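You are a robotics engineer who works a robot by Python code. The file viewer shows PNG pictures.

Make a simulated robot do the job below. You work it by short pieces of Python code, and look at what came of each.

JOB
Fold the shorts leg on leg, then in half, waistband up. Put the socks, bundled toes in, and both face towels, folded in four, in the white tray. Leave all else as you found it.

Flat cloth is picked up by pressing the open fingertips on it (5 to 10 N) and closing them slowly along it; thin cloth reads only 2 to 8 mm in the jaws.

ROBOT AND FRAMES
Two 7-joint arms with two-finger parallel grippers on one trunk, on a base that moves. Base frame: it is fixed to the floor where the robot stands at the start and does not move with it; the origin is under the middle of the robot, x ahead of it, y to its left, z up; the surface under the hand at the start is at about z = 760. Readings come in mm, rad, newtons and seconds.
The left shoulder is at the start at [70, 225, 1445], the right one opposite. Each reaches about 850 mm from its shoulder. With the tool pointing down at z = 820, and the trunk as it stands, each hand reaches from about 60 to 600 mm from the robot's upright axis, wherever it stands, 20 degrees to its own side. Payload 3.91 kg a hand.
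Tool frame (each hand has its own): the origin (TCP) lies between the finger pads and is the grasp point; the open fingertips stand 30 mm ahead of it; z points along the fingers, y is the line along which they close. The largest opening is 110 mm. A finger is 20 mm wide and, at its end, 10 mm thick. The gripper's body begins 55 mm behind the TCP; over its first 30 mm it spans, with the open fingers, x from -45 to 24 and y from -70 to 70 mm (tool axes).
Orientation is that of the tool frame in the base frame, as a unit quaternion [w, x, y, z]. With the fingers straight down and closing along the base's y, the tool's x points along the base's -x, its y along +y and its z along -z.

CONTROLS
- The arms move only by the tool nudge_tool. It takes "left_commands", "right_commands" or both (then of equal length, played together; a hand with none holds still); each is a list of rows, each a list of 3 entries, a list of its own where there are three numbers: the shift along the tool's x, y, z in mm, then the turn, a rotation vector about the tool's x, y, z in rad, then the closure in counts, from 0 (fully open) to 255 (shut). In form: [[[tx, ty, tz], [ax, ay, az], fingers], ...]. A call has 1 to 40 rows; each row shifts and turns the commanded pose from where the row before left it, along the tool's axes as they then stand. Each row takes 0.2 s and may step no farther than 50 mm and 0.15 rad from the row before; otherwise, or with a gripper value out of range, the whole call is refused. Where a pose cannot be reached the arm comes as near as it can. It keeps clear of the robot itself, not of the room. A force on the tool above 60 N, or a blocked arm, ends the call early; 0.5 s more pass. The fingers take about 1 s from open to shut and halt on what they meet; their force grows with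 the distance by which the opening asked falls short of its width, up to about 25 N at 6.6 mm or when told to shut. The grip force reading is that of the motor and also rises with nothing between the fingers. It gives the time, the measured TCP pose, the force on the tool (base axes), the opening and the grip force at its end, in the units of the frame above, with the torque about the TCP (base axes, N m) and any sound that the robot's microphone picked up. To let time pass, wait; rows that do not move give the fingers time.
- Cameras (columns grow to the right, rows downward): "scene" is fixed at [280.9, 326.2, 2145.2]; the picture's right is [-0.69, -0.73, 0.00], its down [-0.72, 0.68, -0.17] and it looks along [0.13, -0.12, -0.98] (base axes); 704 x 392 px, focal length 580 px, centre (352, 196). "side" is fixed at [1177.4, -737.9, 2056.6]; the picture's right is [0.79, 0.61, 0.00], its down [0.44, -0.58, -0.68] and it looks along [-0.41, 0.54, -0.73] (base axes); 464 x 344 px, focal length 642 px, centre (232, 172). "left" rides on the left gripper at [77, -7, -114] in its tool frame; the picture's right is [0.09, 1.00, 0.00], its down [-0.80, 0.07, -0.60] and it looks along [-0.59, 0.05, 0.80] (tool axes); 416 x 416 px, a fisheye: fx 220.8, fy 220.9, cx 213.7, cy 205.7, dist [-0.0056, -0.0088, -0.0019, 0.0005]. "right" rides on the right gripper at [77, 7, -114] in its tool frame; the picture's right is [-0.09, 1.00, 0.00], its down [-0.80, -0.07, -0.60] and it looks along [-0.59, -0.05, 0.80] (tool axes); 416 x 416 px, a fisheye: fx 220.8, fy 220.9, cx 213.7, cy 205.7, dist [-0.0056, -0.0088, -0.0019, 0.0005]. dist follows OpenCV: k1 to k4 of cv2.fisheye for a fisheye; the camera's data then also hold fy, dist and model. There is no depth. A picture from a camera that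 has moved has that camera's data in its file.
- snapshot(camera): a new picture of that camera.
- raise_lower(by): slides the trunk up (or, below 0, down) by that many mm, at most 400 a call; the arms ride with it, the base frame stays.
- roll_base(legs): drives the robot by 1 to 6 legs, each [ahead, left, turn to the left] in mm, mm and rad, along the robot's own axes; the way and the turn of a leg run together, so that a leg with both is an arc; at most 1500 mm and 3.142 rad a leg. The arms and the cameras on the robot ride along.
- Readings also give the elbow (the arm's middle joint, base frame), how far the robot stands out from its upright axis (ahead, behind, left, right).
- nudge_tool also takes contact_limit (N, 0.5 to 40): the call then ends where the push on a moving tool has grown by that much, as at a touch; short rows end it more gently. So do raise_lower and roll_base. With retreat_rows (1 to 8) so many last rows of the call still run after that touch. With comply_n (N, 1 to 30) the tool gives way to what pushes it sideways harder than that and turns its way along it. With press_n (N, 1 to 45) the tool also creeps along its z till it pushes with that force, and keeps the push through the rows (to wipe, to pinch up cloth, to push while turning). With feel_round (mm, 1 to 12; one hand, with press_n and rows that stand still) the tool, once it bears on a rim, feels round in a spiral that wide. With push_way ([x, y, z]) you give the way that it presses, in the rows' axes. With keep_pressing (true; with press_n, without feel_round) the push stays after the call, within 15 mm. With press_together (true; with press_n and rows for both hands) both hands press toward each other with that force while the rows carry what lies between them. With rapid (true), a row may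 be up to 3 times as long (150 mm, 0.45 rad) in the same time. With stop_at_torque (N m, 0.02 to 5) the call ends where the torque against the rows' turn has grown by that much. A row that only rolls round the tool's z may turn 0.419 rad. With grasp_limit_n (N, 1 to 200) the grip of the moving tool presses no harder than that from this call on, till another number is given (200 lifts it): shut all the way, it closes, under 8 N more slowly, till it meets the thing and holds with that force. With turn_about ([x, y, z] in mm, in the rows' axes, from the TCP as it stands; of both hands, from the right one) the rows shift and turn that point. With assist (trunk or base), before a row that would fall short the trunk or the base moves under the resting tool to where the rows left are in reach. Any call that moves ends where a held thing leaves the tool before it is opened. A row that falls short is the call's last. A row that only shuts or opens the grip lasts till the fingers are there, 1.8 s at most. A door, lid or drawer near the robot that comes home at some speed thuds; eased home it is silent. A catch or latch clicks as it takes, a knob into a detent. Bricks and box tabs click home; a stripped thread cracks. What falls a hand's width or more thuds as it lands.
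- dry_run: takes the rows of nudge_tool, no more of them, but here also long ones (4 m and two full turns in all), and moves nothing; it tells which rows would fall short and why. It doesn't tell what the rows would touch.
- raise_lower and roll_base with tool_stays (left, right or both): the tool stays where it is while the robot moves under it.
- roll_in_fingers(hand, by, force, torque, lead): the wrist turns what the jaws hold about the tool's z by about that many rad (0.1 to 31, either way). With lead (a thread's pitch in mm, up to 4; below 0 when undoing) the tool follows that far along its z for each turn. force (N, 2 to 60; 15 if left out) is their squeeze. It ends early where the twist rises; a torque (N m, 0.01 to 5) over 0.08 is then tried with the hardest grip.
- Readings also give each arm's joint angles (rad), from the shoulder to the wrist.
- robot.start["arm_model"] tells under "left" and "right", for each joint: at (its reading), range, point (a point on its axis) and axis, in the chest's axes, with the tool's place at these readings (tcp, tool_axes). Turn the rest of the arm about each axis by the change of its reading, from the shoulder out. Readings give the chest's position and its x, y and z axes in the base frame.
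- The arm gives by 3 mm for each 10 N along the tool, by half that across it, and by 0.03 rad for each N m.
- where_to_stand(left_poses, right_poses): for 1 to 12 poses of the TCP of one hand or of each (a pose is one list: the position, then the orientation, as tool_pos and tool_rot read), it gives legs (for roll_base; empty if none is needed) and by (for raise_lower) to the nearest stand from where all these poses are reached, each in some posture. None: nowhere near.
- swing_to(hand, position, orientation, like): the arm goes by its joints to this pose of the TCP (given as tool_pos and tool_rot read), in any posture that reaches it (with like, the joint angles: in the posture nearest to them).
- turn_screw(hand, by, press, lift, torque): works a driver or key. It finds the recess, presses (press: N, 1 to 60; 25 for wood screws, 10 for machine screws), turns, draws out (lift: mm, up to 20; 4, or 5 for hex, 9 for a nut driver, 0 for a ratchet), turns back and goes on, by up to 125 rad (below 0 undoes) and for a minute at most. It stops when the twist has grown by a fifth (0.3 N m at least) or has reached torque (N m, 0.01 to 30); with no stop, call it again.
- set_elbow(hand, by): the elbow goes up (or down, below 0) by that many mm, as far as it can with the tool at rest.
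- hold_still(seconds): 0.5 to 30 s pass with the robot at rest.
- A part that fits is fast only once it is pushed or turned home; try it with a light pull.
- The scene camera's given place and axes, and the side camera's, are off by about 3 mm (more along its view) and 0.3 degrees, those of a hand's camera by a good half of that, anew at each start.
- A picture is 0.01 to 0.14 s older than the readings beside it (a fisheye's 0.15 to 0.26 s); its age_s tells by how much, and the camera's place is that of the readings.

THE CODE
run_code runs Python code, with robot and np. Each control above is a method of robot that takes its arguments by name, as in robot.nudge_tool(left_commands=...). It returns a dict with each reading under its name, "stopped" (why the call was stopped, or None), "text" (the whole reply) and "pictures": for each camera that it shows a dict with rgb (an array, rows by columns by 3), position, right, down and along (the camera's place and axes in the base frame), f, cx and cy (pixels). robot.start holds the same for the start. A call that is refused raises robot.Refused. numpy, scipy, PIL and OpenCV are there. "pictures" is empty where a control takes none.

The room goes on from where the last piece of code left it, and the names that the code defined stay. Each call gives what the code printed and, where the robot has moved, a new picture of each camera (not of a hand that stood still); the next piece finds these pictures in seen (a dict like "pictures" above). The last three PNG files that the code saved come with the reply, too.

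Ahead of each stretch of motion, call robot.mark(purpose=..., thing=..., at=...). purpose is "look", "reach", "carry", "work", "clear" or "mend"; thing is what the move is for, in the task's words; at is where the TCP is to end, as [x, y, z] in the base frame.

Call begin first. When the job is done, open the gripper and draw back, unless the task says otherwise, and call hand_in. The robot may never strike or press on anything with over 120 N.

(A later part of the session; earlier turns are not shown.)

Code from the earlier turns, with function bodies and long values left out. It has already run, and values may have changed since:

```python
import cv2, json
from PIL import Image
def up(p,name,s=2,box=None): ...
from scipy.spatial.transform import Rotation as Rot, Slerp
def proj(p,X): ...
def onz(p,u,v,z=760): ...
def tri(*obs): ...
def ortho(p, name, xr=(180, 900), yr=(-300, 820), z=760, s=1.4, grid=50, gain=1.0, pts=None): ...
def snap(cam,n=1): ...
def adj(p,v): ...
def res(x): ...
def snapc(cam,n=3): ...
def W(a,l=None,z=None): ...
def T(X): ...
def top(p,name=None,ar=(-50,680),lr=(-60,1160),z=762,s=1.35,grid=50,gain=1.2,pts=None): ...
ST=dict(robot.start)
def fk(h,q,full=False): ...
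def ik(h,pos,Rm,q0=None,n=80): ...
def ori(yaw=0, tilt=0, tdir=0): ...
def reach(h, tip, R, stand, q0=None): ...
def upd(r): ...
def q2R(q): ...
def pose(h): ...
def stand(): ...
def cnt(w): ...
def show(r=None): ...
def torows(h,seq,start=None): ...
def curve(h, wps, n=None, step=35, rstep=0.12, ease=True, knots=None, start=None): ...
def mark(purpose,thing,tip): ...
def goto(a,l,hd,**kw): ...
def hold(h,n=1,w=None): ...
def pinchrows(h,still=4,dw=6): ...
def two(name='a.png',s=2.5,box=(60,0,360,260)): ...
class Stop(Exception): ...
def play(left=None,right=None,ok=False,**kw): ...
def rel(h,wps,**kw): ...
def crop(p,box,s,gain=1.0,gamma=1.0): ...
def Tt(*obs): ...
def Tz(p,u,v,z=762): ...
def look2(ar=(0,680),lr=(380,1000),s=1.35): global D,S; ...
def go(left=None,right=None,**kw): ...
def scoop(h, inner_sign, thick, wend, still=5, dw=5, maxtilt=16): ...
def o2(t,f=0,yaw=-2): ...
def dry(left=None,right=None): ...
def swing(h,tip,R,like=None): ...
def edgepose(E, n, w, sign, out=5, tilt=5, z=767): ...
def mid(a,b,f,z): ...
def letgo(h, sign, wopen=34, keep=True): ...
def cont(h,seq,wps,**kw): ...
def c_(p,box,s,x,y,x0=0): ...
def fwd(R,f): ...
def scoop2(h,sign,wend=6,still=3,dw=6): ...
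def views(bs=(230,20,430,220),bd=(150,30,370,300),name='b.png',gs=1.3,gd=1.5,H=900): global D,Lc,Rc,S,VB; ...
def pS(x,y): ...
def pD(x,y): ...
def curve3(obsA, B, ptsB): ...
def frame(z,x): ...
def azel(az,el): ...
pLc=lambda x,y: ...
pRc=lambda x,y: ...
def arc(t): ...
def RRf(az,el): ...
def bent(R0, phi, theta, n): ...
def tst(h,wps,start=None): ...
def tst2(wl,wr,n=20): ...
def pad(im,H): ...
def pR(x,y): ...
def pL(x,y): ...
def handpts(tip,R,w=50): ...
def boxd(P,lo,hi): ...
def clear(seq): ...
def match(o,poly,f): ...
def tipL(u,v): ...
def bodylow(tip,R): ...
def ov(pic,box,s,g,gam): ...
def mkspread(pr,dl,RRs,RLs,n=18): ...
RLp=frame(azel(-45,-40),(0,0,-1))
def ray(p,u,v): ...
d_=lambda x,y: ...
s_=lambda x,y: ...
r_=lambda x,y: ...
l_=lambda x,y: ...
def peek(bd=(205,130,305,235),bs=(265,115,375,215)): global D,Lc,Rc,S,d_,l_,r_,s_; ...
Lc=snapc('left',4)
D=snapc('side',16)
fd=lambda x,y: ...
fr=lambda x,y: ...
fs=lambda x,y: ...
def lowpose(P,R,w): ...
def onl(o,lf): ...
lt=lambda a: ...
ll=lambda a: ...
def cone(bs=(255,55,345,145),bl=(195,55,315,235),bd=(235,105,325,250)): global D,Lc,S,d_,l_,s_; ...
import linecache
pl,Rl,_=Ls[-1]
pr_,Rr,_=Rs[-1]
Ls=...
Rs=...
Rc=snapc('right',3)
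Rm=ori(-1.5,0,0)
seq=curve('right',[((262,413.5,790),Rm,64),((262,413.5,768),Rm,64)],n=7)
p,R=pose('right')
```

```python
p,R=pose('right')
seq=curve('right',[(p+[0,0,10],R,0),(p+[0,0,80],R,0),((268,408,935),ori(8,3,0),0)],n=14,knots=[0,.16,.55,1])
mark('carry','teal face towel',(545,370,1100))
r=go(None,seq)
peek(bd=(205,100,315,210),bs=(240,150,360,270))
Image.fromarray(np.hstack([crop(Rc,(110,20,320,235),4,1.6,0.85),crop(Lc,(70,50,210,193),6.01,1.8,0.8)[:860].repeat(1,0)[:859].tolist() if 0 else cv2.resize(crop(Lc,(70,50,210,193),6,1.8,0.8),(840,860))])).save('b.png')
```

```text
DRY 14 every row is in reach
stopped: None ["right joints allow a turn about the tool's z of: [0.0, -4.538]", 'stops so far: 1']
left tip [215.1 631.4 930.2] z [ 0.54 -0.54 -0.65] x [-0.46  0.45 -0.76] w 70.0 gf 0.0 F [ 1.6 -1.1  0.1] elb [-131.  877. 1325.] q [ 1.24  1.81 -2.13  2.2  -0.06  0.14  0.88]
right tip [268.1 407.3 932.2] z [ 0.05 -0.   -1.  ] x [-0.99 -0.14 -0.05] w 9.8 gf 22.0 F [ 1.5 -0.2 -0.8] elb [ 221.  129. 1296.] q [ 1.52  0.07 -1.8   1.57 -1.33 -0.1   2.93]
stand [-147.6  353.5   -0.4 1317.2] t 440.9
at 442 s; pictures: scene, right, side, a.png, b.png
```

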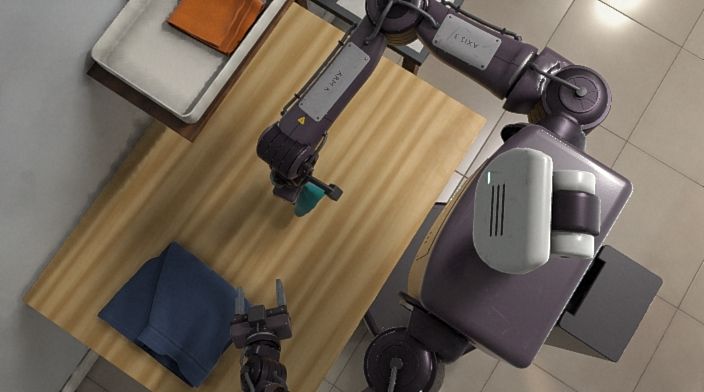

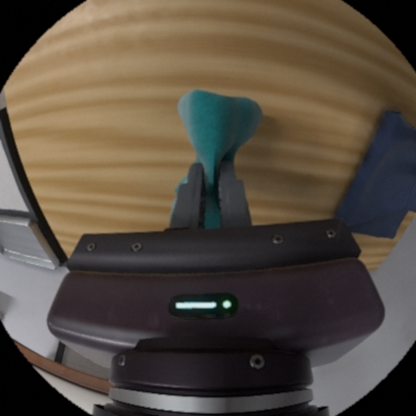

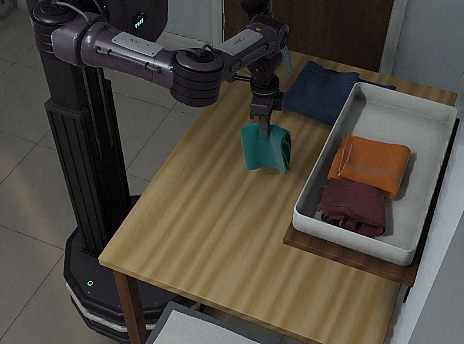

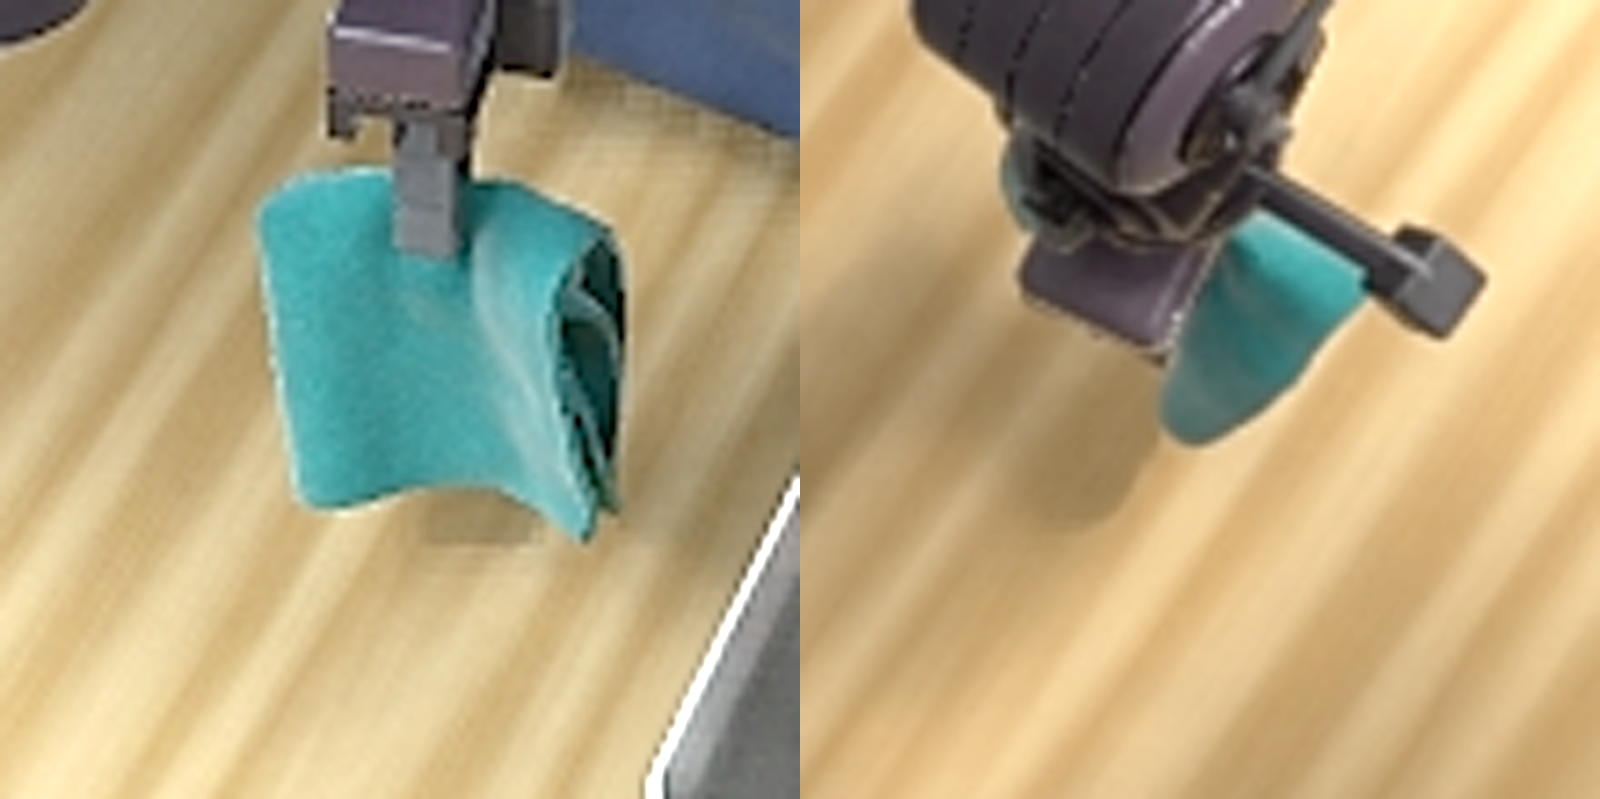

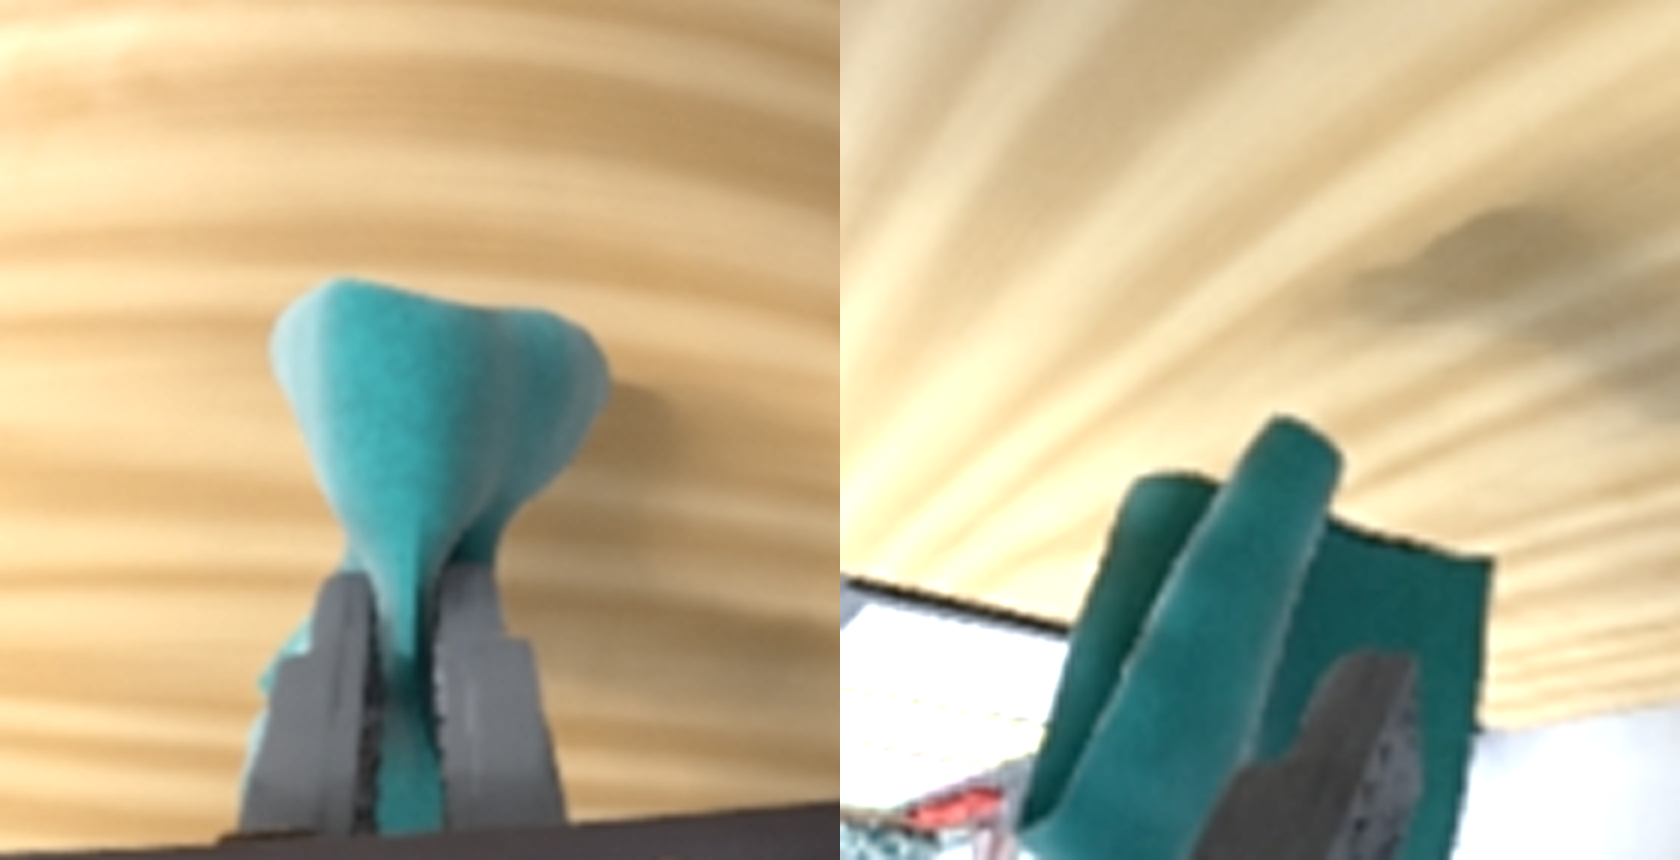

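```python
r=robot.hold_still(seconds=0.5); upd(r); print(ST['right_width'])
D=snapc('side',16); Lc=snapc('left',6); S=snapc('scene',8)
bd=(232,112,302,182); bl=(75,105,200,240)
a=crop(D,bd,12,2.4,0.7); b=crop(Lc,bl,840/135,2.4,.75)[:840]
Image.fromarray(np.hstack([a[:b.shape[0]],b])).save('a.png')
d_=lambda x,y:c_(D,bd,12,x,y); l_=lambda x,y:c_(Lc,bl,840/135,x,y,840)
```

```text
9.8
at 442 s; pictures: scene, side, a.png
```

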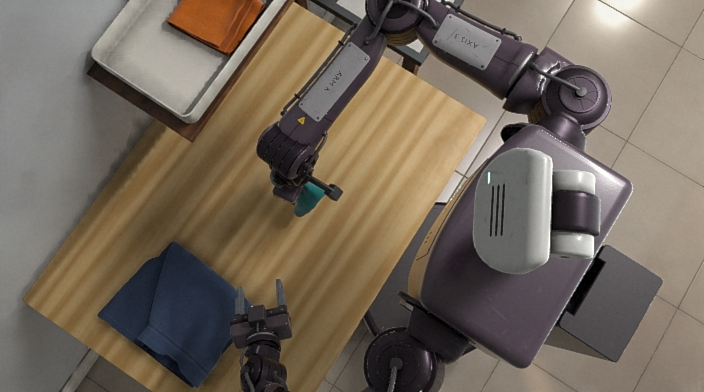

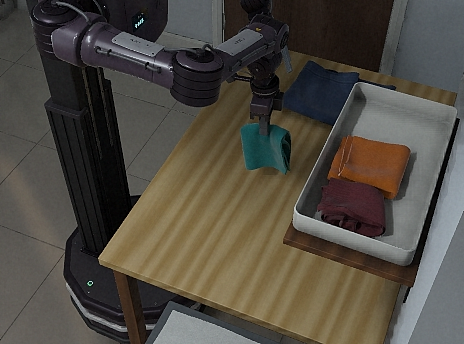

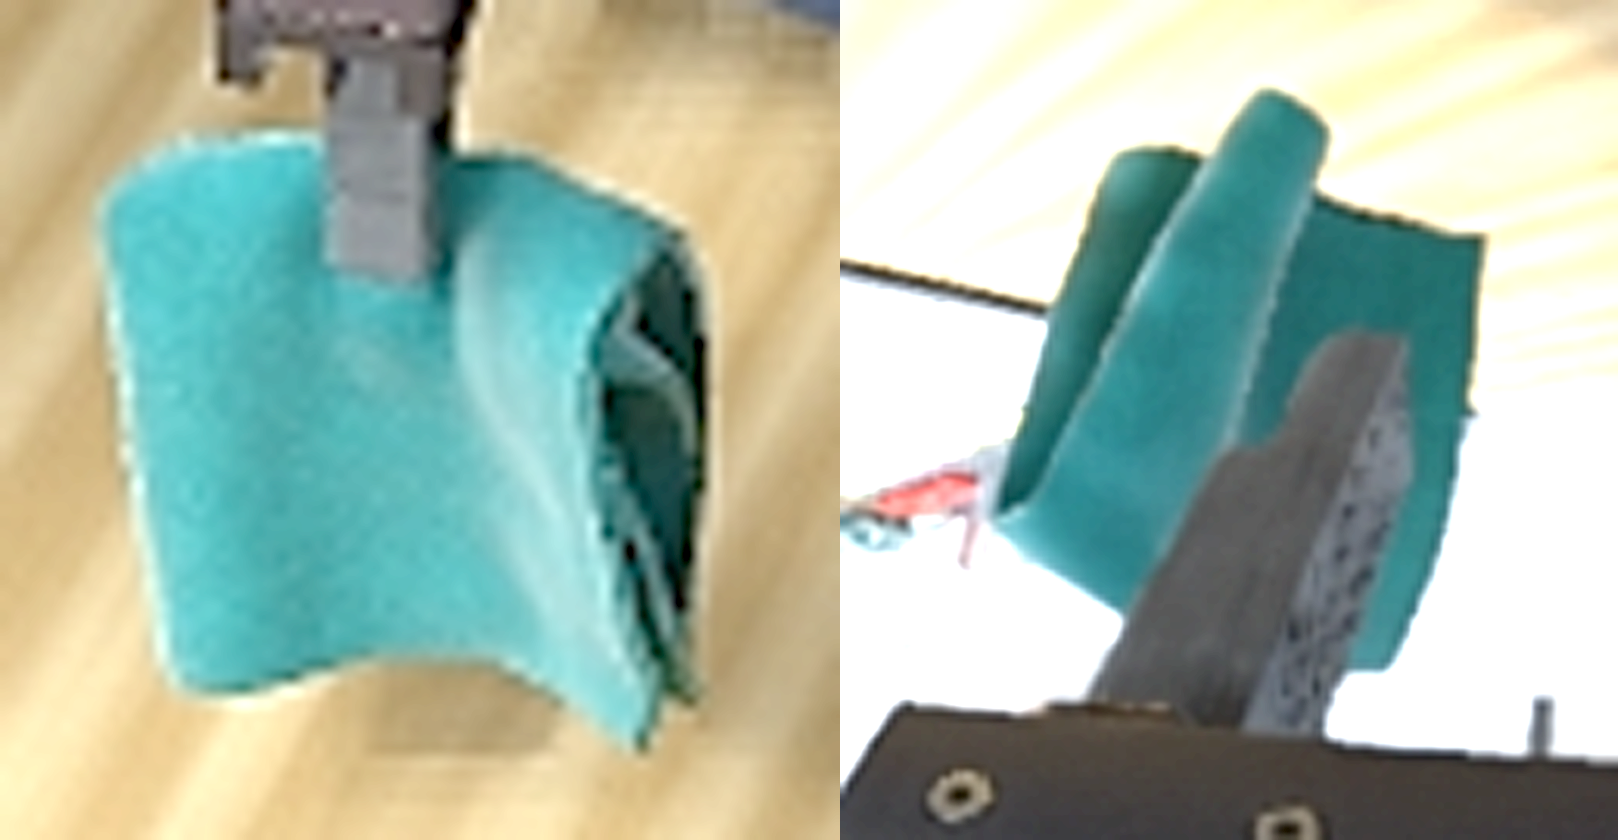

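```python
p,R=pose('right'); print(p)
s2=lambda x,y:c_(S,(240,150),800/120,x,y,800)
for nm,o in [('Acorner',(d_(690,700),l_(1483,237))),('Btube',(d_(190,690),l_(1125,152))),('Atube',(s2(1190,445),l_(1275,92))),('nose tube',(d_(105,200),l_(1000,515))),('nose free',(d_(675,228),l_(1390,668)))]:
    X,e=Tt(*o); print(nm,X,e,((X-p)@R.as_matrix()).round())
Image.fromarray(np.hstack([top(S,None,ar=(440,720),lr=(140,490),z=1083,s=2.6,grid=20,gain=1.2),top(D,None,ar=(440,720),lr=(140,490),z=1083,s=2.6,grid=20,gain=1.6)])).save('a.png')
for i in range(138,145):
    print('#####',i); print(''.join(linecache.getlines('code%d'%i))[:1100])
```

```text
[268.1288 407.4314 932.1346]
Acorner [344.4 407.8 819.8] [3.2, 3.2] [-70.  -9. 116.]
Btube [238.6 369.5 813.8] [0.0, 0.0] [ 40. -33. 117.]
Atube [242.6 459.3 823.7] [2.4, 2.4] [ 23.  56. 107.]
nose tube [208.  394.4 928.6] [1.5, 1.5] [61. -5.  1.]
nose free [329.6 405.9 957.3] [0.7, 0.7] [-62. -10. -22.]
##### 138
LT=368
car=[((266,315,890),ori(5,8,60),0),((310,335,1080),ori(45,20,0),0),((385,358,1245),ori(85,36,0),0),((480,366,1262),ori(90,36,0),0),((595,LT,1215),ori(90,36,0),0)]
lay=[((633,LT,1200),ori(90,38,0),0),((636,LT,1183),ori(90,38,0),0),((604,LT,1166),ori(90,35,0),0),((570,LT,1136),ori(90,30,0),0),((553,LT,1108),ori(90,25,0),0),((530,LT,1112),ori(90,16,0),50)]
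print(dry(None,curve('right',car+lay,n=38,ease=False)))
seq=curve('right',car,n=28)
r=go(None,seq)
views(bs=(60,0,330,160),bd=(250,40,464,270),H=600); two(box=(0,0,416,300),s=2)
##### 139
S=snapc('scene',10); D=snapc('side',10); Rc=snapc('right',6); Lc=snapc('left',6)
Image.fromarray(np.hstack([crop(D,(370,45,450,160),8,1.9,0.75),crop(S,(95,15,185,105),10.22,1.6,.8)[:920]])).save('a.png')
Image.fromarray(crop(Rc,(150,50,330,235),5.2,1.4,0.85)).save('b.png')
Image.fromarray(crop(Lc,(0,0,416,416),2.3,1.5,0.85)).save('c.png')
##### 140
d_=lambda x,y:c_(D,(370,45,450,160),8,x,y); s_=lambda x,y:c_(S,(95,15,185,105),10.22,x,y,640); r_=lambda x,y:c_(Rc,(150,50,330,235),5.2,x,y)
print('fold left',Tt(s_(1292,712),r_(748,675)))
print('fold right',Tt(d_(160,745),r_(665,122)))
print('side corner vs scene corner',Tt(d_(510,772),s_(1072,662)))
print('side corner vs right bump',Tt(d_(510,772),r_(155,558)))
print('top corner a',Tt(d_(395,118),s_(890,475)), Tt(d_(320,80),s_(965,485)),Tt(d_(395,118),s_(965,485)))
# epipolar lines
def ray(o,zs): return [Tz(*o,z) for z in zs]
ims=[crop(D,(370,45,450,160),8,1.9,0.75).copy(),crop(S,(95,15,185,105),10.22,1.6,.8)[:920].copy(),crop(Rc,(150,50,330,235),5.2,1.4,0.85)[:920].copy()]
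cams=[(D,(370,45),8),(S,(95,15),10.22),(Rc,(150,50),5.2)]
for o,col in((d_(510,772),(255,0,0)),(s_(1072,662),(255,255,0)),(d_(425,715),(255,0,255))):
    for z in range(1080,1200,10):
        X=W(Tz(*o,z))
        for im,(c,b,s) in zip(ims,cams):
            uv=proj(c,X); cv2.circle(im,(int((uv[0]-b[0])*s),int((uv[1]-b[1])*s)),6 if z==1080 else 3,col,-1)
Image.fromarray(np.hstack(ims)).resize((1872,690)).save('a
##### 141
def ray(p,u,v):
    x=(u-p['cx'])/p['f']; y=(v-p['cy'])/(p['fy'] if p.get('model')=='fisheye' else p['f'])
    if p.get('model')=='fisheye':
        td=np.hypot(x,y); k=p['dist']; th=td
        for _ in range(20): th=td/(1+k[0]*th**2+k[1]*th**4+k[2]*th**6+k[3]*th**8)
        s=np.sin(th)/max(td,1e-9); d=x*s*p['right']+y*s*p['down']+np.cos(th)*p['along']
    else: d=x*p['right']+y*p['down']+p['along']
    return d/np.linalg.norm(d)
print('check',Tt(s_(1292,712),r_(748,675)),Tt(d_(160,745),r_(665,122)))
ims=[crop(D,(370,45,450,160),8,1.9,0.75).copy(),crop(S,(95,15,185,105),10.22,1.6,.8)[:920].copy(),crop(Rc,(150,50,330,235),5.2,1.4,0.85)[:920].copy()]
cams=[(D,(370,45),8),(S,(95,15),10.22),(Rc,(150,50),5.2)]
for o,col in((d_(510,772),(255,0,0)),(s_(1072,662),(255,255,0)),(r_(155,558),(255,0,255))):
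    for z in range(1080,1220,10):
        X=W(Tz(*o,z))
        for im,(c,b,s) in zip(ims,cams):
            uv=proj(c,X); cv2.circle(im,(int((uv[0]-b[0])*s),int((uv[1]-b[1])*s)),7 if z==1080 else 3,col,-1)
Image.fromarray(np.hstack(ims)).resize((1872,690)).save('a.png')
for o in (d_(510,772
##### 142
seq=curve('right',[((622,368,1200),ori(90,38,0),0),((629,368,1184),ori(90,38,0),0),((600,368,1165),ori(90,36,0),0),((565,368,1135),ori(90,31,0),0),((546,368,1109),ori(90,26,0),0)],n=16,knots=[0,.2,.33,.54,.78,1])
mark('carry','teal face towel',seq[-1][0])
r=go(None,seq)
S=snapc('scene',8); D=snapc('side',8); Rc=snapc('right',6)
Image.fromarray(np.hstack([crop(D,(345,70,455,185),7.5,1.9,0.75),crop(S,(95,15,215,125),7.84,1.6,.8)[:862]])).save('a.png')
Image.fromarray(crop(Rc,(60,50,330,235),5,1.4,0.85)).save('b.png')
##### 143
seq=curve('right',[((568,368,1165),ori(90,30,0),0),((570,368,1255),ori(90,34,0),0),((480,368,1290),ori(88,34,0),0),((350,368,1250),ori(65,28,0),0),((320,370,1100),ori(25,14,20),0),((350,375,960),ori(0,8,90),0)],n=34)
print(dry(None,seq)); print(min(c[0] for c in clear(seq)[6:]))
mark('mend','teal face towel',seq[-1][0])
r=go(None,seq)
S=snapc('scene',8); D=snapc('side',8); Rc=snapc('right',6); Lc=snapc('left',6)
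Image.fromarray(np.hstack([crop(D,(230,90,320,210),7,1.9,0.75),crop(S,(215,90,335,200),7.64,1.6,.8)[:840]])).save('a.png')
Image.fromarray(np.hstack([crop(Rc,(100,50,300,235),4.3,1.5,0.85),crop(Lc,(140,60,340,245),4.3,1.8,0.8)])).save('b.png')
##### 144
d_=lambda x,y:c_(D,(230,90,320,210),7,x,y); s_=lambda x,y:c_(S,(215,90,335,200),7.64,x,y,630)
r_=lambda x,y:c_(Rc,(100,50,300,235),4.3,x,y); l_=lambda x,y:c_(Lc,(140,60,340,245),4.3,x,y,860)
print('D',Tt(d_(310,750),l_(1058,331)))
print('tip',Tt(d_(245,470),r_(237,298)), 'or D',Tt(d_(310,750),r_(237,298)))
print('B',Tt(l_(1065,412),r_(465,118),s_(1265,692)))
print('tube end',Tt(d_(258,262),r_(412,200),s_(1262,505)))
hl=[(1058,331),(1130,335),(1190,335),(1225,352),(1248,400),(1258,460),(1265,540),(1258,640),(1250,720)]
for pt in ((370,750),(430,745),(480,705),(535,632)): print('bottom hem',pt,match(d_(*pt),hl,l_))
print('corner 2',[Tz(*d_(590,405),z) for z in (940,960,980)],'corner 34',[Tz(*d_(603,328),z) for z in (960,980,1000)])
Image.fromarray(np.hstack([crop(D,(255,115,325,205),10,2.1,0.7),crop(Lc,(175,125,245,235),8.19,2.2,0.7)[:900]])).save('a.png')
at 442 s; pictures: a.png
```

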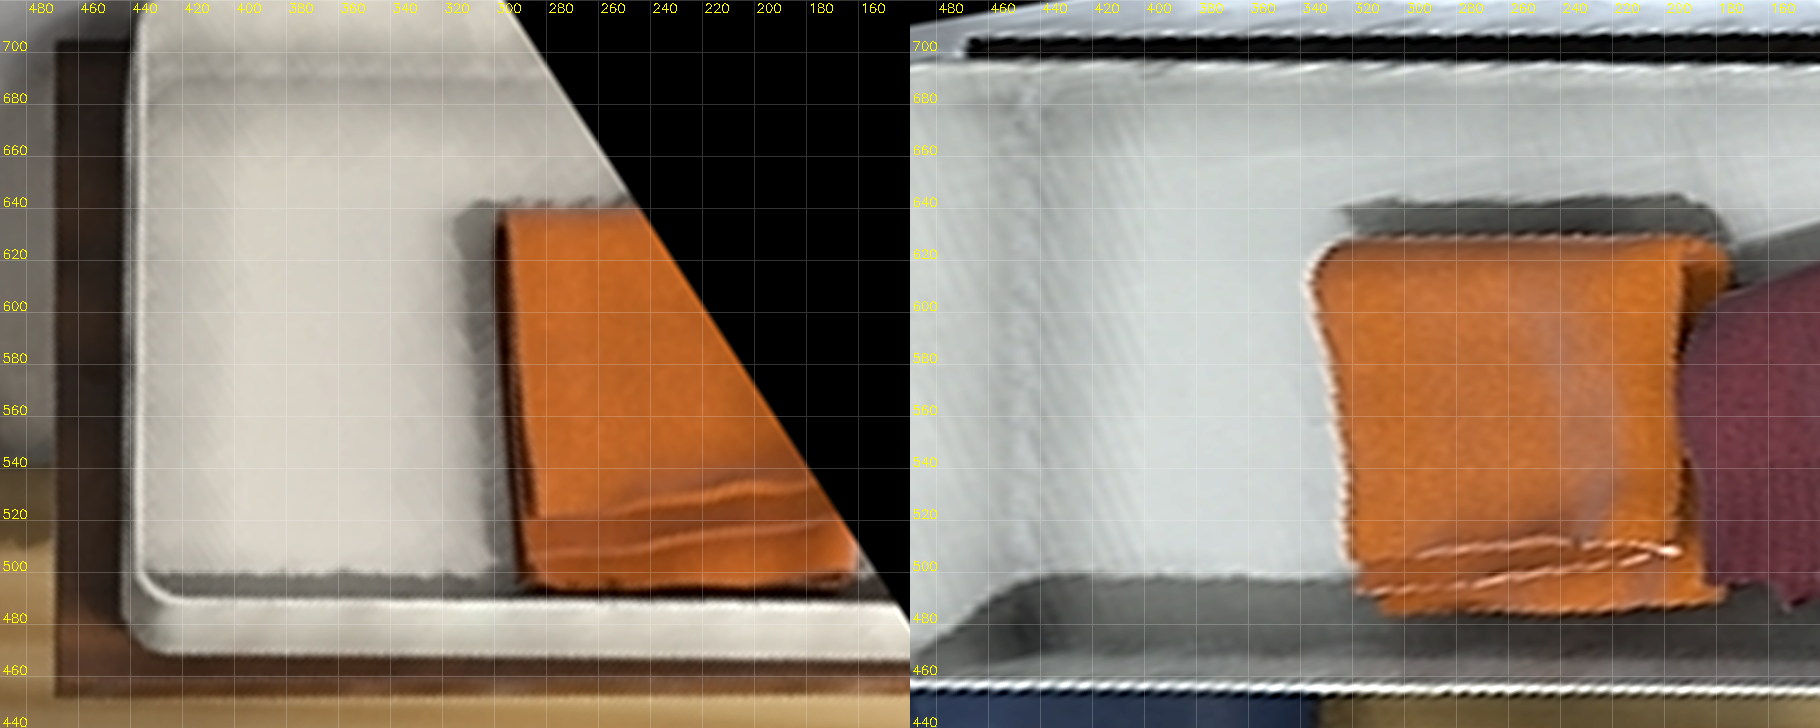

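```python
LT=364
car=[((283,396,1080),ori(45,18,0),0),((330,380,1225),ori(78,34,0),0),((415,369,1276),ori(90,44,0),0),((520,365,1272),ori(90,50,0),0),((598,LT,1226),ori(90,52,0),0)]
lay=[((645,LT,1205),ori(90,52,0),0),((645,LT,1186),ori(90,52,0),0),((600,LT,1165),ori(90,44,0),0),((562,LT,1132),ori(90,34,0),0),((545,LT,1102),ori(90,27,0),0),((530,LT,1110),ori(90,12,0),46)]
full=curve('right',car+lay,n=38,ease=False); tx=dry(None,full); print(tx)
seq=curve('right',car,n=28); print([c[0] for c in clear(seq)])
mark('carry','teal face towel',(545,LT,1102))
if 'every row' in tx:
    r=go(None,seq); r=robot.hold_still(seconds=0.5); upd(r)
    def tray():
        global S,D,Rc,d_,s_,r_
        S=snapc('scene',8); D=snapc('side',10); Rc=snapc('right',6)
        a=crop(D,(345,55,455,175),7,1.9,0.75); b=crop(S,(90,15,220,135),7,1.5,.85)
        Image.fromarray(np.hstack([a,b])).save('a.png'); Image.fromarray(crop(Rc,(70,30,330,235),4.5,1.4,0.85)).save('b.png')
        d_=lambda x,y:c_(D,(345,55),7,x,y); s_=lambda x,y:c_(S,(90,15),7,x,y,770); r_=lambda x,y:c_(Rc,(70,30),4.5,x,y)
    tray()
```

```text
every row is in reach
[140, 137, 135, 133, 132, 130, 129, 130, 136, 146, 153, 149, 148, 149, 153, 156, 157, 154, 148, 141, 137, 136, 134, 131, 122, 111, 99, 88]
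DRY 28 every row is in reach
stopped: None ["right joints allow a turn about the tool's z of: [4.887, -4.538]", 'stops so far: 1']
left tip [215.4 631.5 930.3] z [ 0.54 -0.54 -0.64] x [-0.46  0.46 -0.76] w 70.0 gf 0.2 F [ 1.9 -0.1  0.4] elb [-130.  876. 1326.] q [ 1.24  1.81 -2.13  2.19 -0.06  0.14  0.88]
right tip [ 598.2  364.2 1226.5] z [ 0.79  0.   -0.61] x [ 0. -1. -0.] w 9.2 gf 19.9 F [ 1.4  0.2 -3.1] elb [ 181.  147. 1470.] q [ 2.14 -0.   -2.17  1.18 -0.89 -0.11  1.25]
stand [-147.6  353.5   -0.4 1318.5] t 448.9
at 450 s; pictures: scene, right, side, a.png, b.png
```

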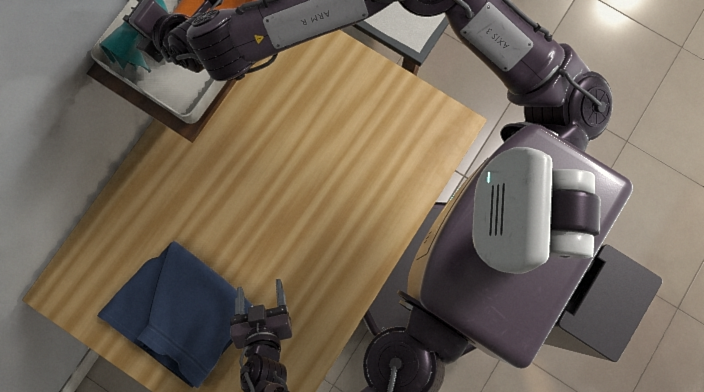

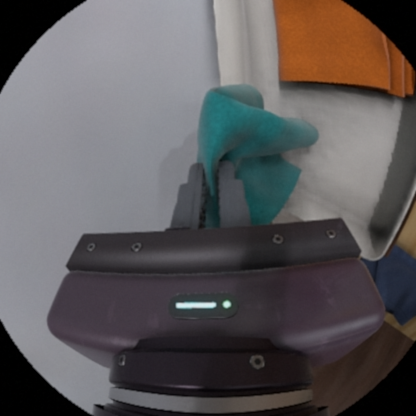

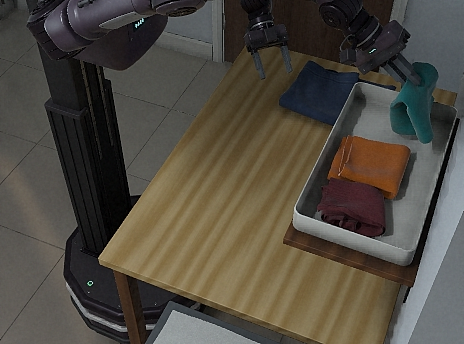

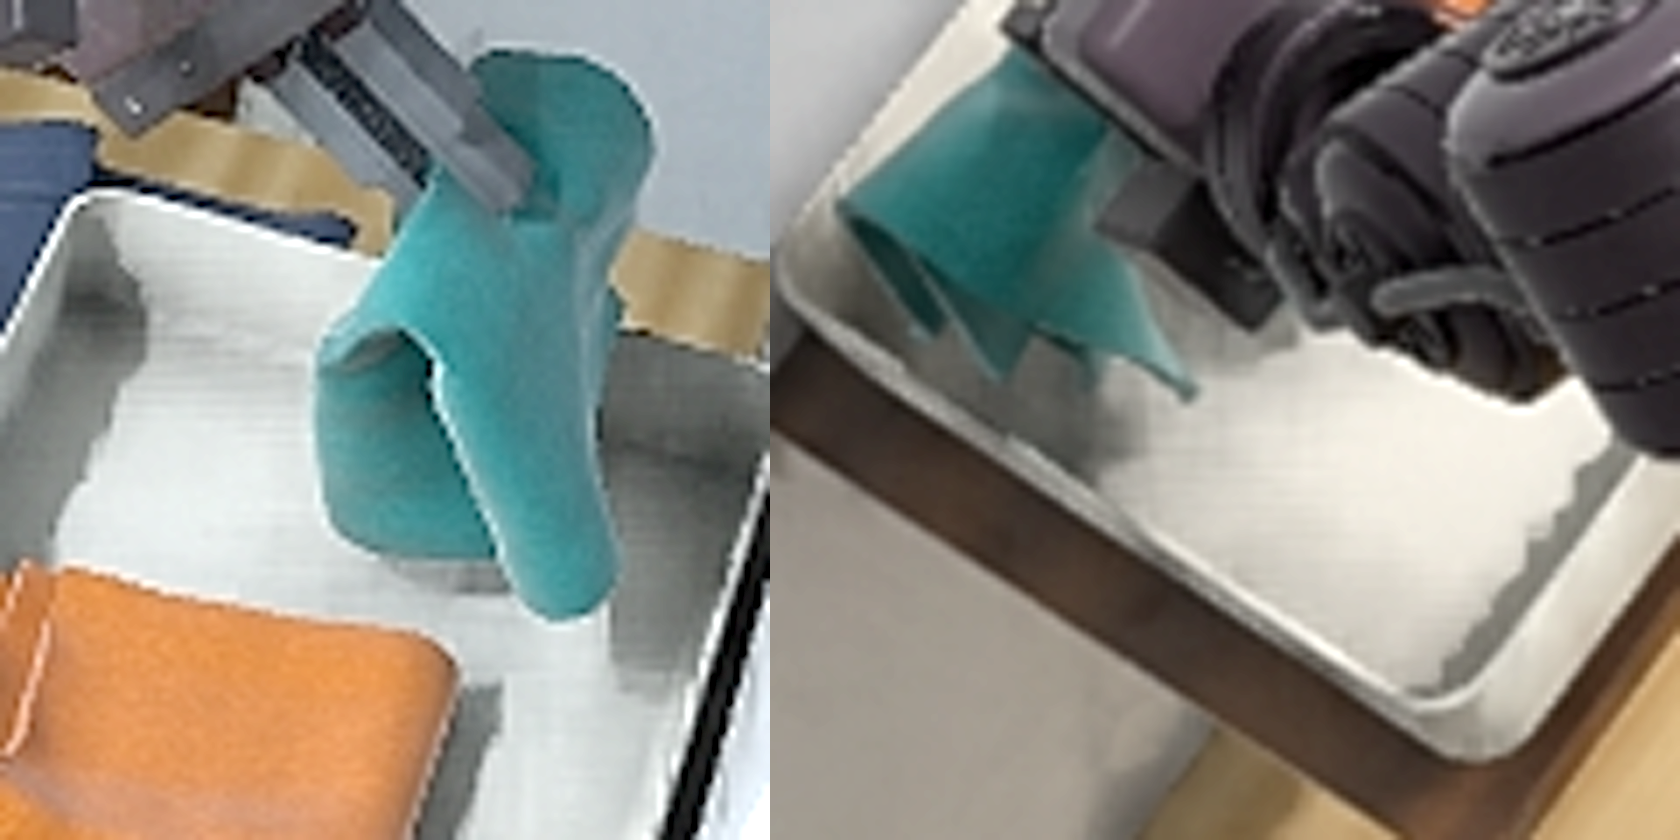

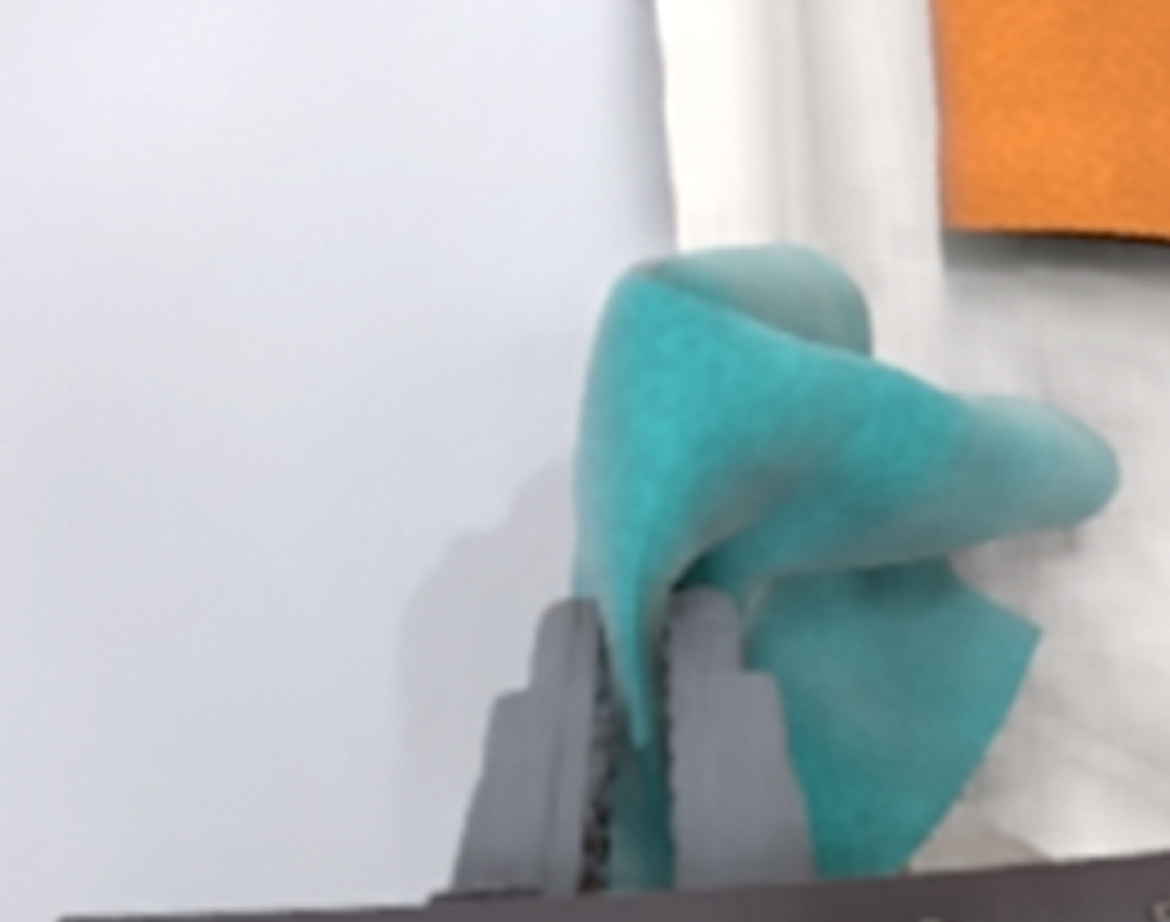

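```python
p,R=pose('right'); print(p,ST['right_width'])
for nm,o in [('A1',(s_(1195,400),r_(1042,630))),('Atube',(d_(335,535),r_(1118,475))),('Btube',(d_(560,620),r_(800,243))),('nose tube',(d_(420,345),r_(640,262))),('nose free',(d_(540,55),s_(838,208)))]:
    X,e=Tt(*o); print(nm,X,e,(X-p).round())
for q in[(925,340),(1003,385),(1090,390)]: print(q,[tuple(map(float,Tz(*s_(*q),z))) for z in(1115,1130,1145)])
Image.fromarray(np.hstack([crop(S,(92,25,160,82),14,1.7,0.75),crop(D,(380,55,445,150),8.4,2.1,.75)[:798]])).save('a.png')
```

```text
[ 598.263   364.0439 1226.7606] 9.2
A1 [ 589.5  401.8 1110.6] [1.6, 1.6] [  -9.   38. -116.]
Atube [ 580.8  360.3 1093.6] [3.3, 3.3] [ -17.   -4. -133.]
Btube [ 652.   309.8 1130.1] [2.1, 2.1] [ 54. -54. -97.]
nose tube [ 593.7  301.7 1222.6] [1.9, 1.9] [ -5. -62.  -4.]
nose free [ 605.2  424.  1244. ] [10.5, 10.5] [ 7. 60. 17.]
(925, 340) [(656.1, 428.4, 1115.0), (647.2, 430.0, 1130.0), (638.3, 431.7, 1145.0)]
(1003, 385) [(630.9, 427.2, 1115.0), (622.4, 428.8, 1130.0), (613.8, 430.5, 1145.0)]
(1090, 390) [(610.5, 415.6, 1115.0), (602.3, 417.4, 1130.0), (594.1, 419.3, 1145.0)]
at 450 s; pictures: a.png
```

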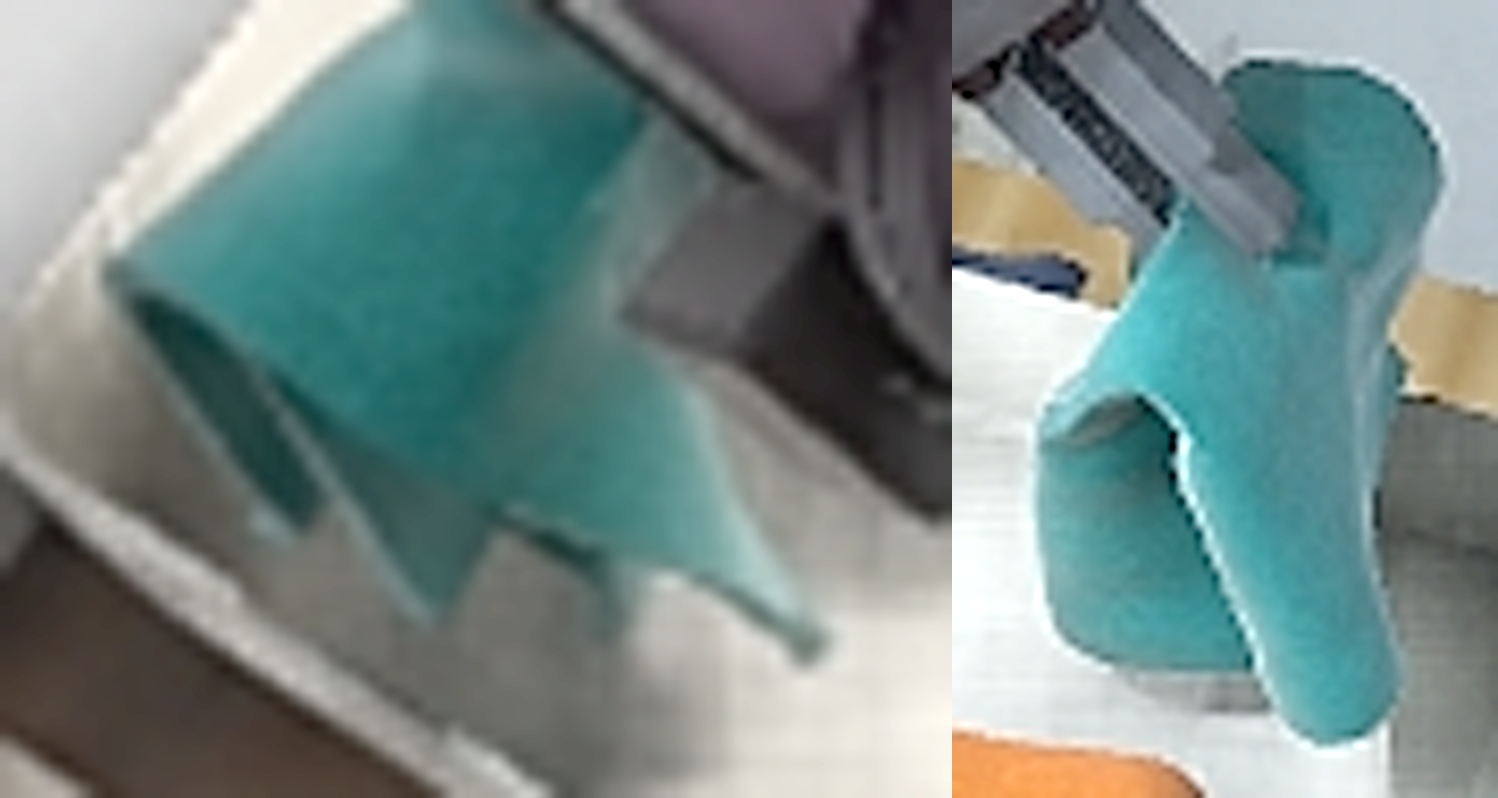

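```python
w1=[((655,348,1224),ori(90,52,0),0),((664,346,1205),ori(90,52,0),0),((632,358,1190),ori(90,49,0),0),((594,365,1168),ori(90,43,0),0)]
seq=curve('right',w1,n=16,knots=[0,.32,.48,.73,1])
print([c[0] for c in clear(seq)], max(handpts(*s)[:,0].max() for s in seq))
r=go(None,seq); tray()
```

```text
[88, 88, 88, 87, 86, 84, 73, 65, 60, 57, 53, 48, 43, 39, 34, 31] 669.8051655067793
DRY 16 every row is in reach
stopped: None ["right joints allow a turn about the tool's z of: [4.712, -4.538]", 'stops so far: 1']
left tip [215.3 631.4 930.4] z [ 0.54 -0.54 -0.64] x [-0.46  0.46 -0.76] w 70.0 gf 0.0 F [ 2.8 -0.4 -0.6] elb [-131.  877. 1326.] q [ 1.24  1.81 -2.13  2.19 -0.06  0.14  0.88]
right tip [ 592.9  364.8 1168.2] z [ 0.69 -0.   -0.73] x [-0. -1.  0.] w 9.0 gf 19.6 F [ 4.   0.1 -2.7] elb [ 202.  148. 1425.] q [ 1.96 -0.   -2.03  1.04 -1.   -0.1   1.1 ]
stand [-147.6  353.5   -0.4 1317.9] t 454.3
at 454 s; pictures: scene, right, side, a.png, b.png
```

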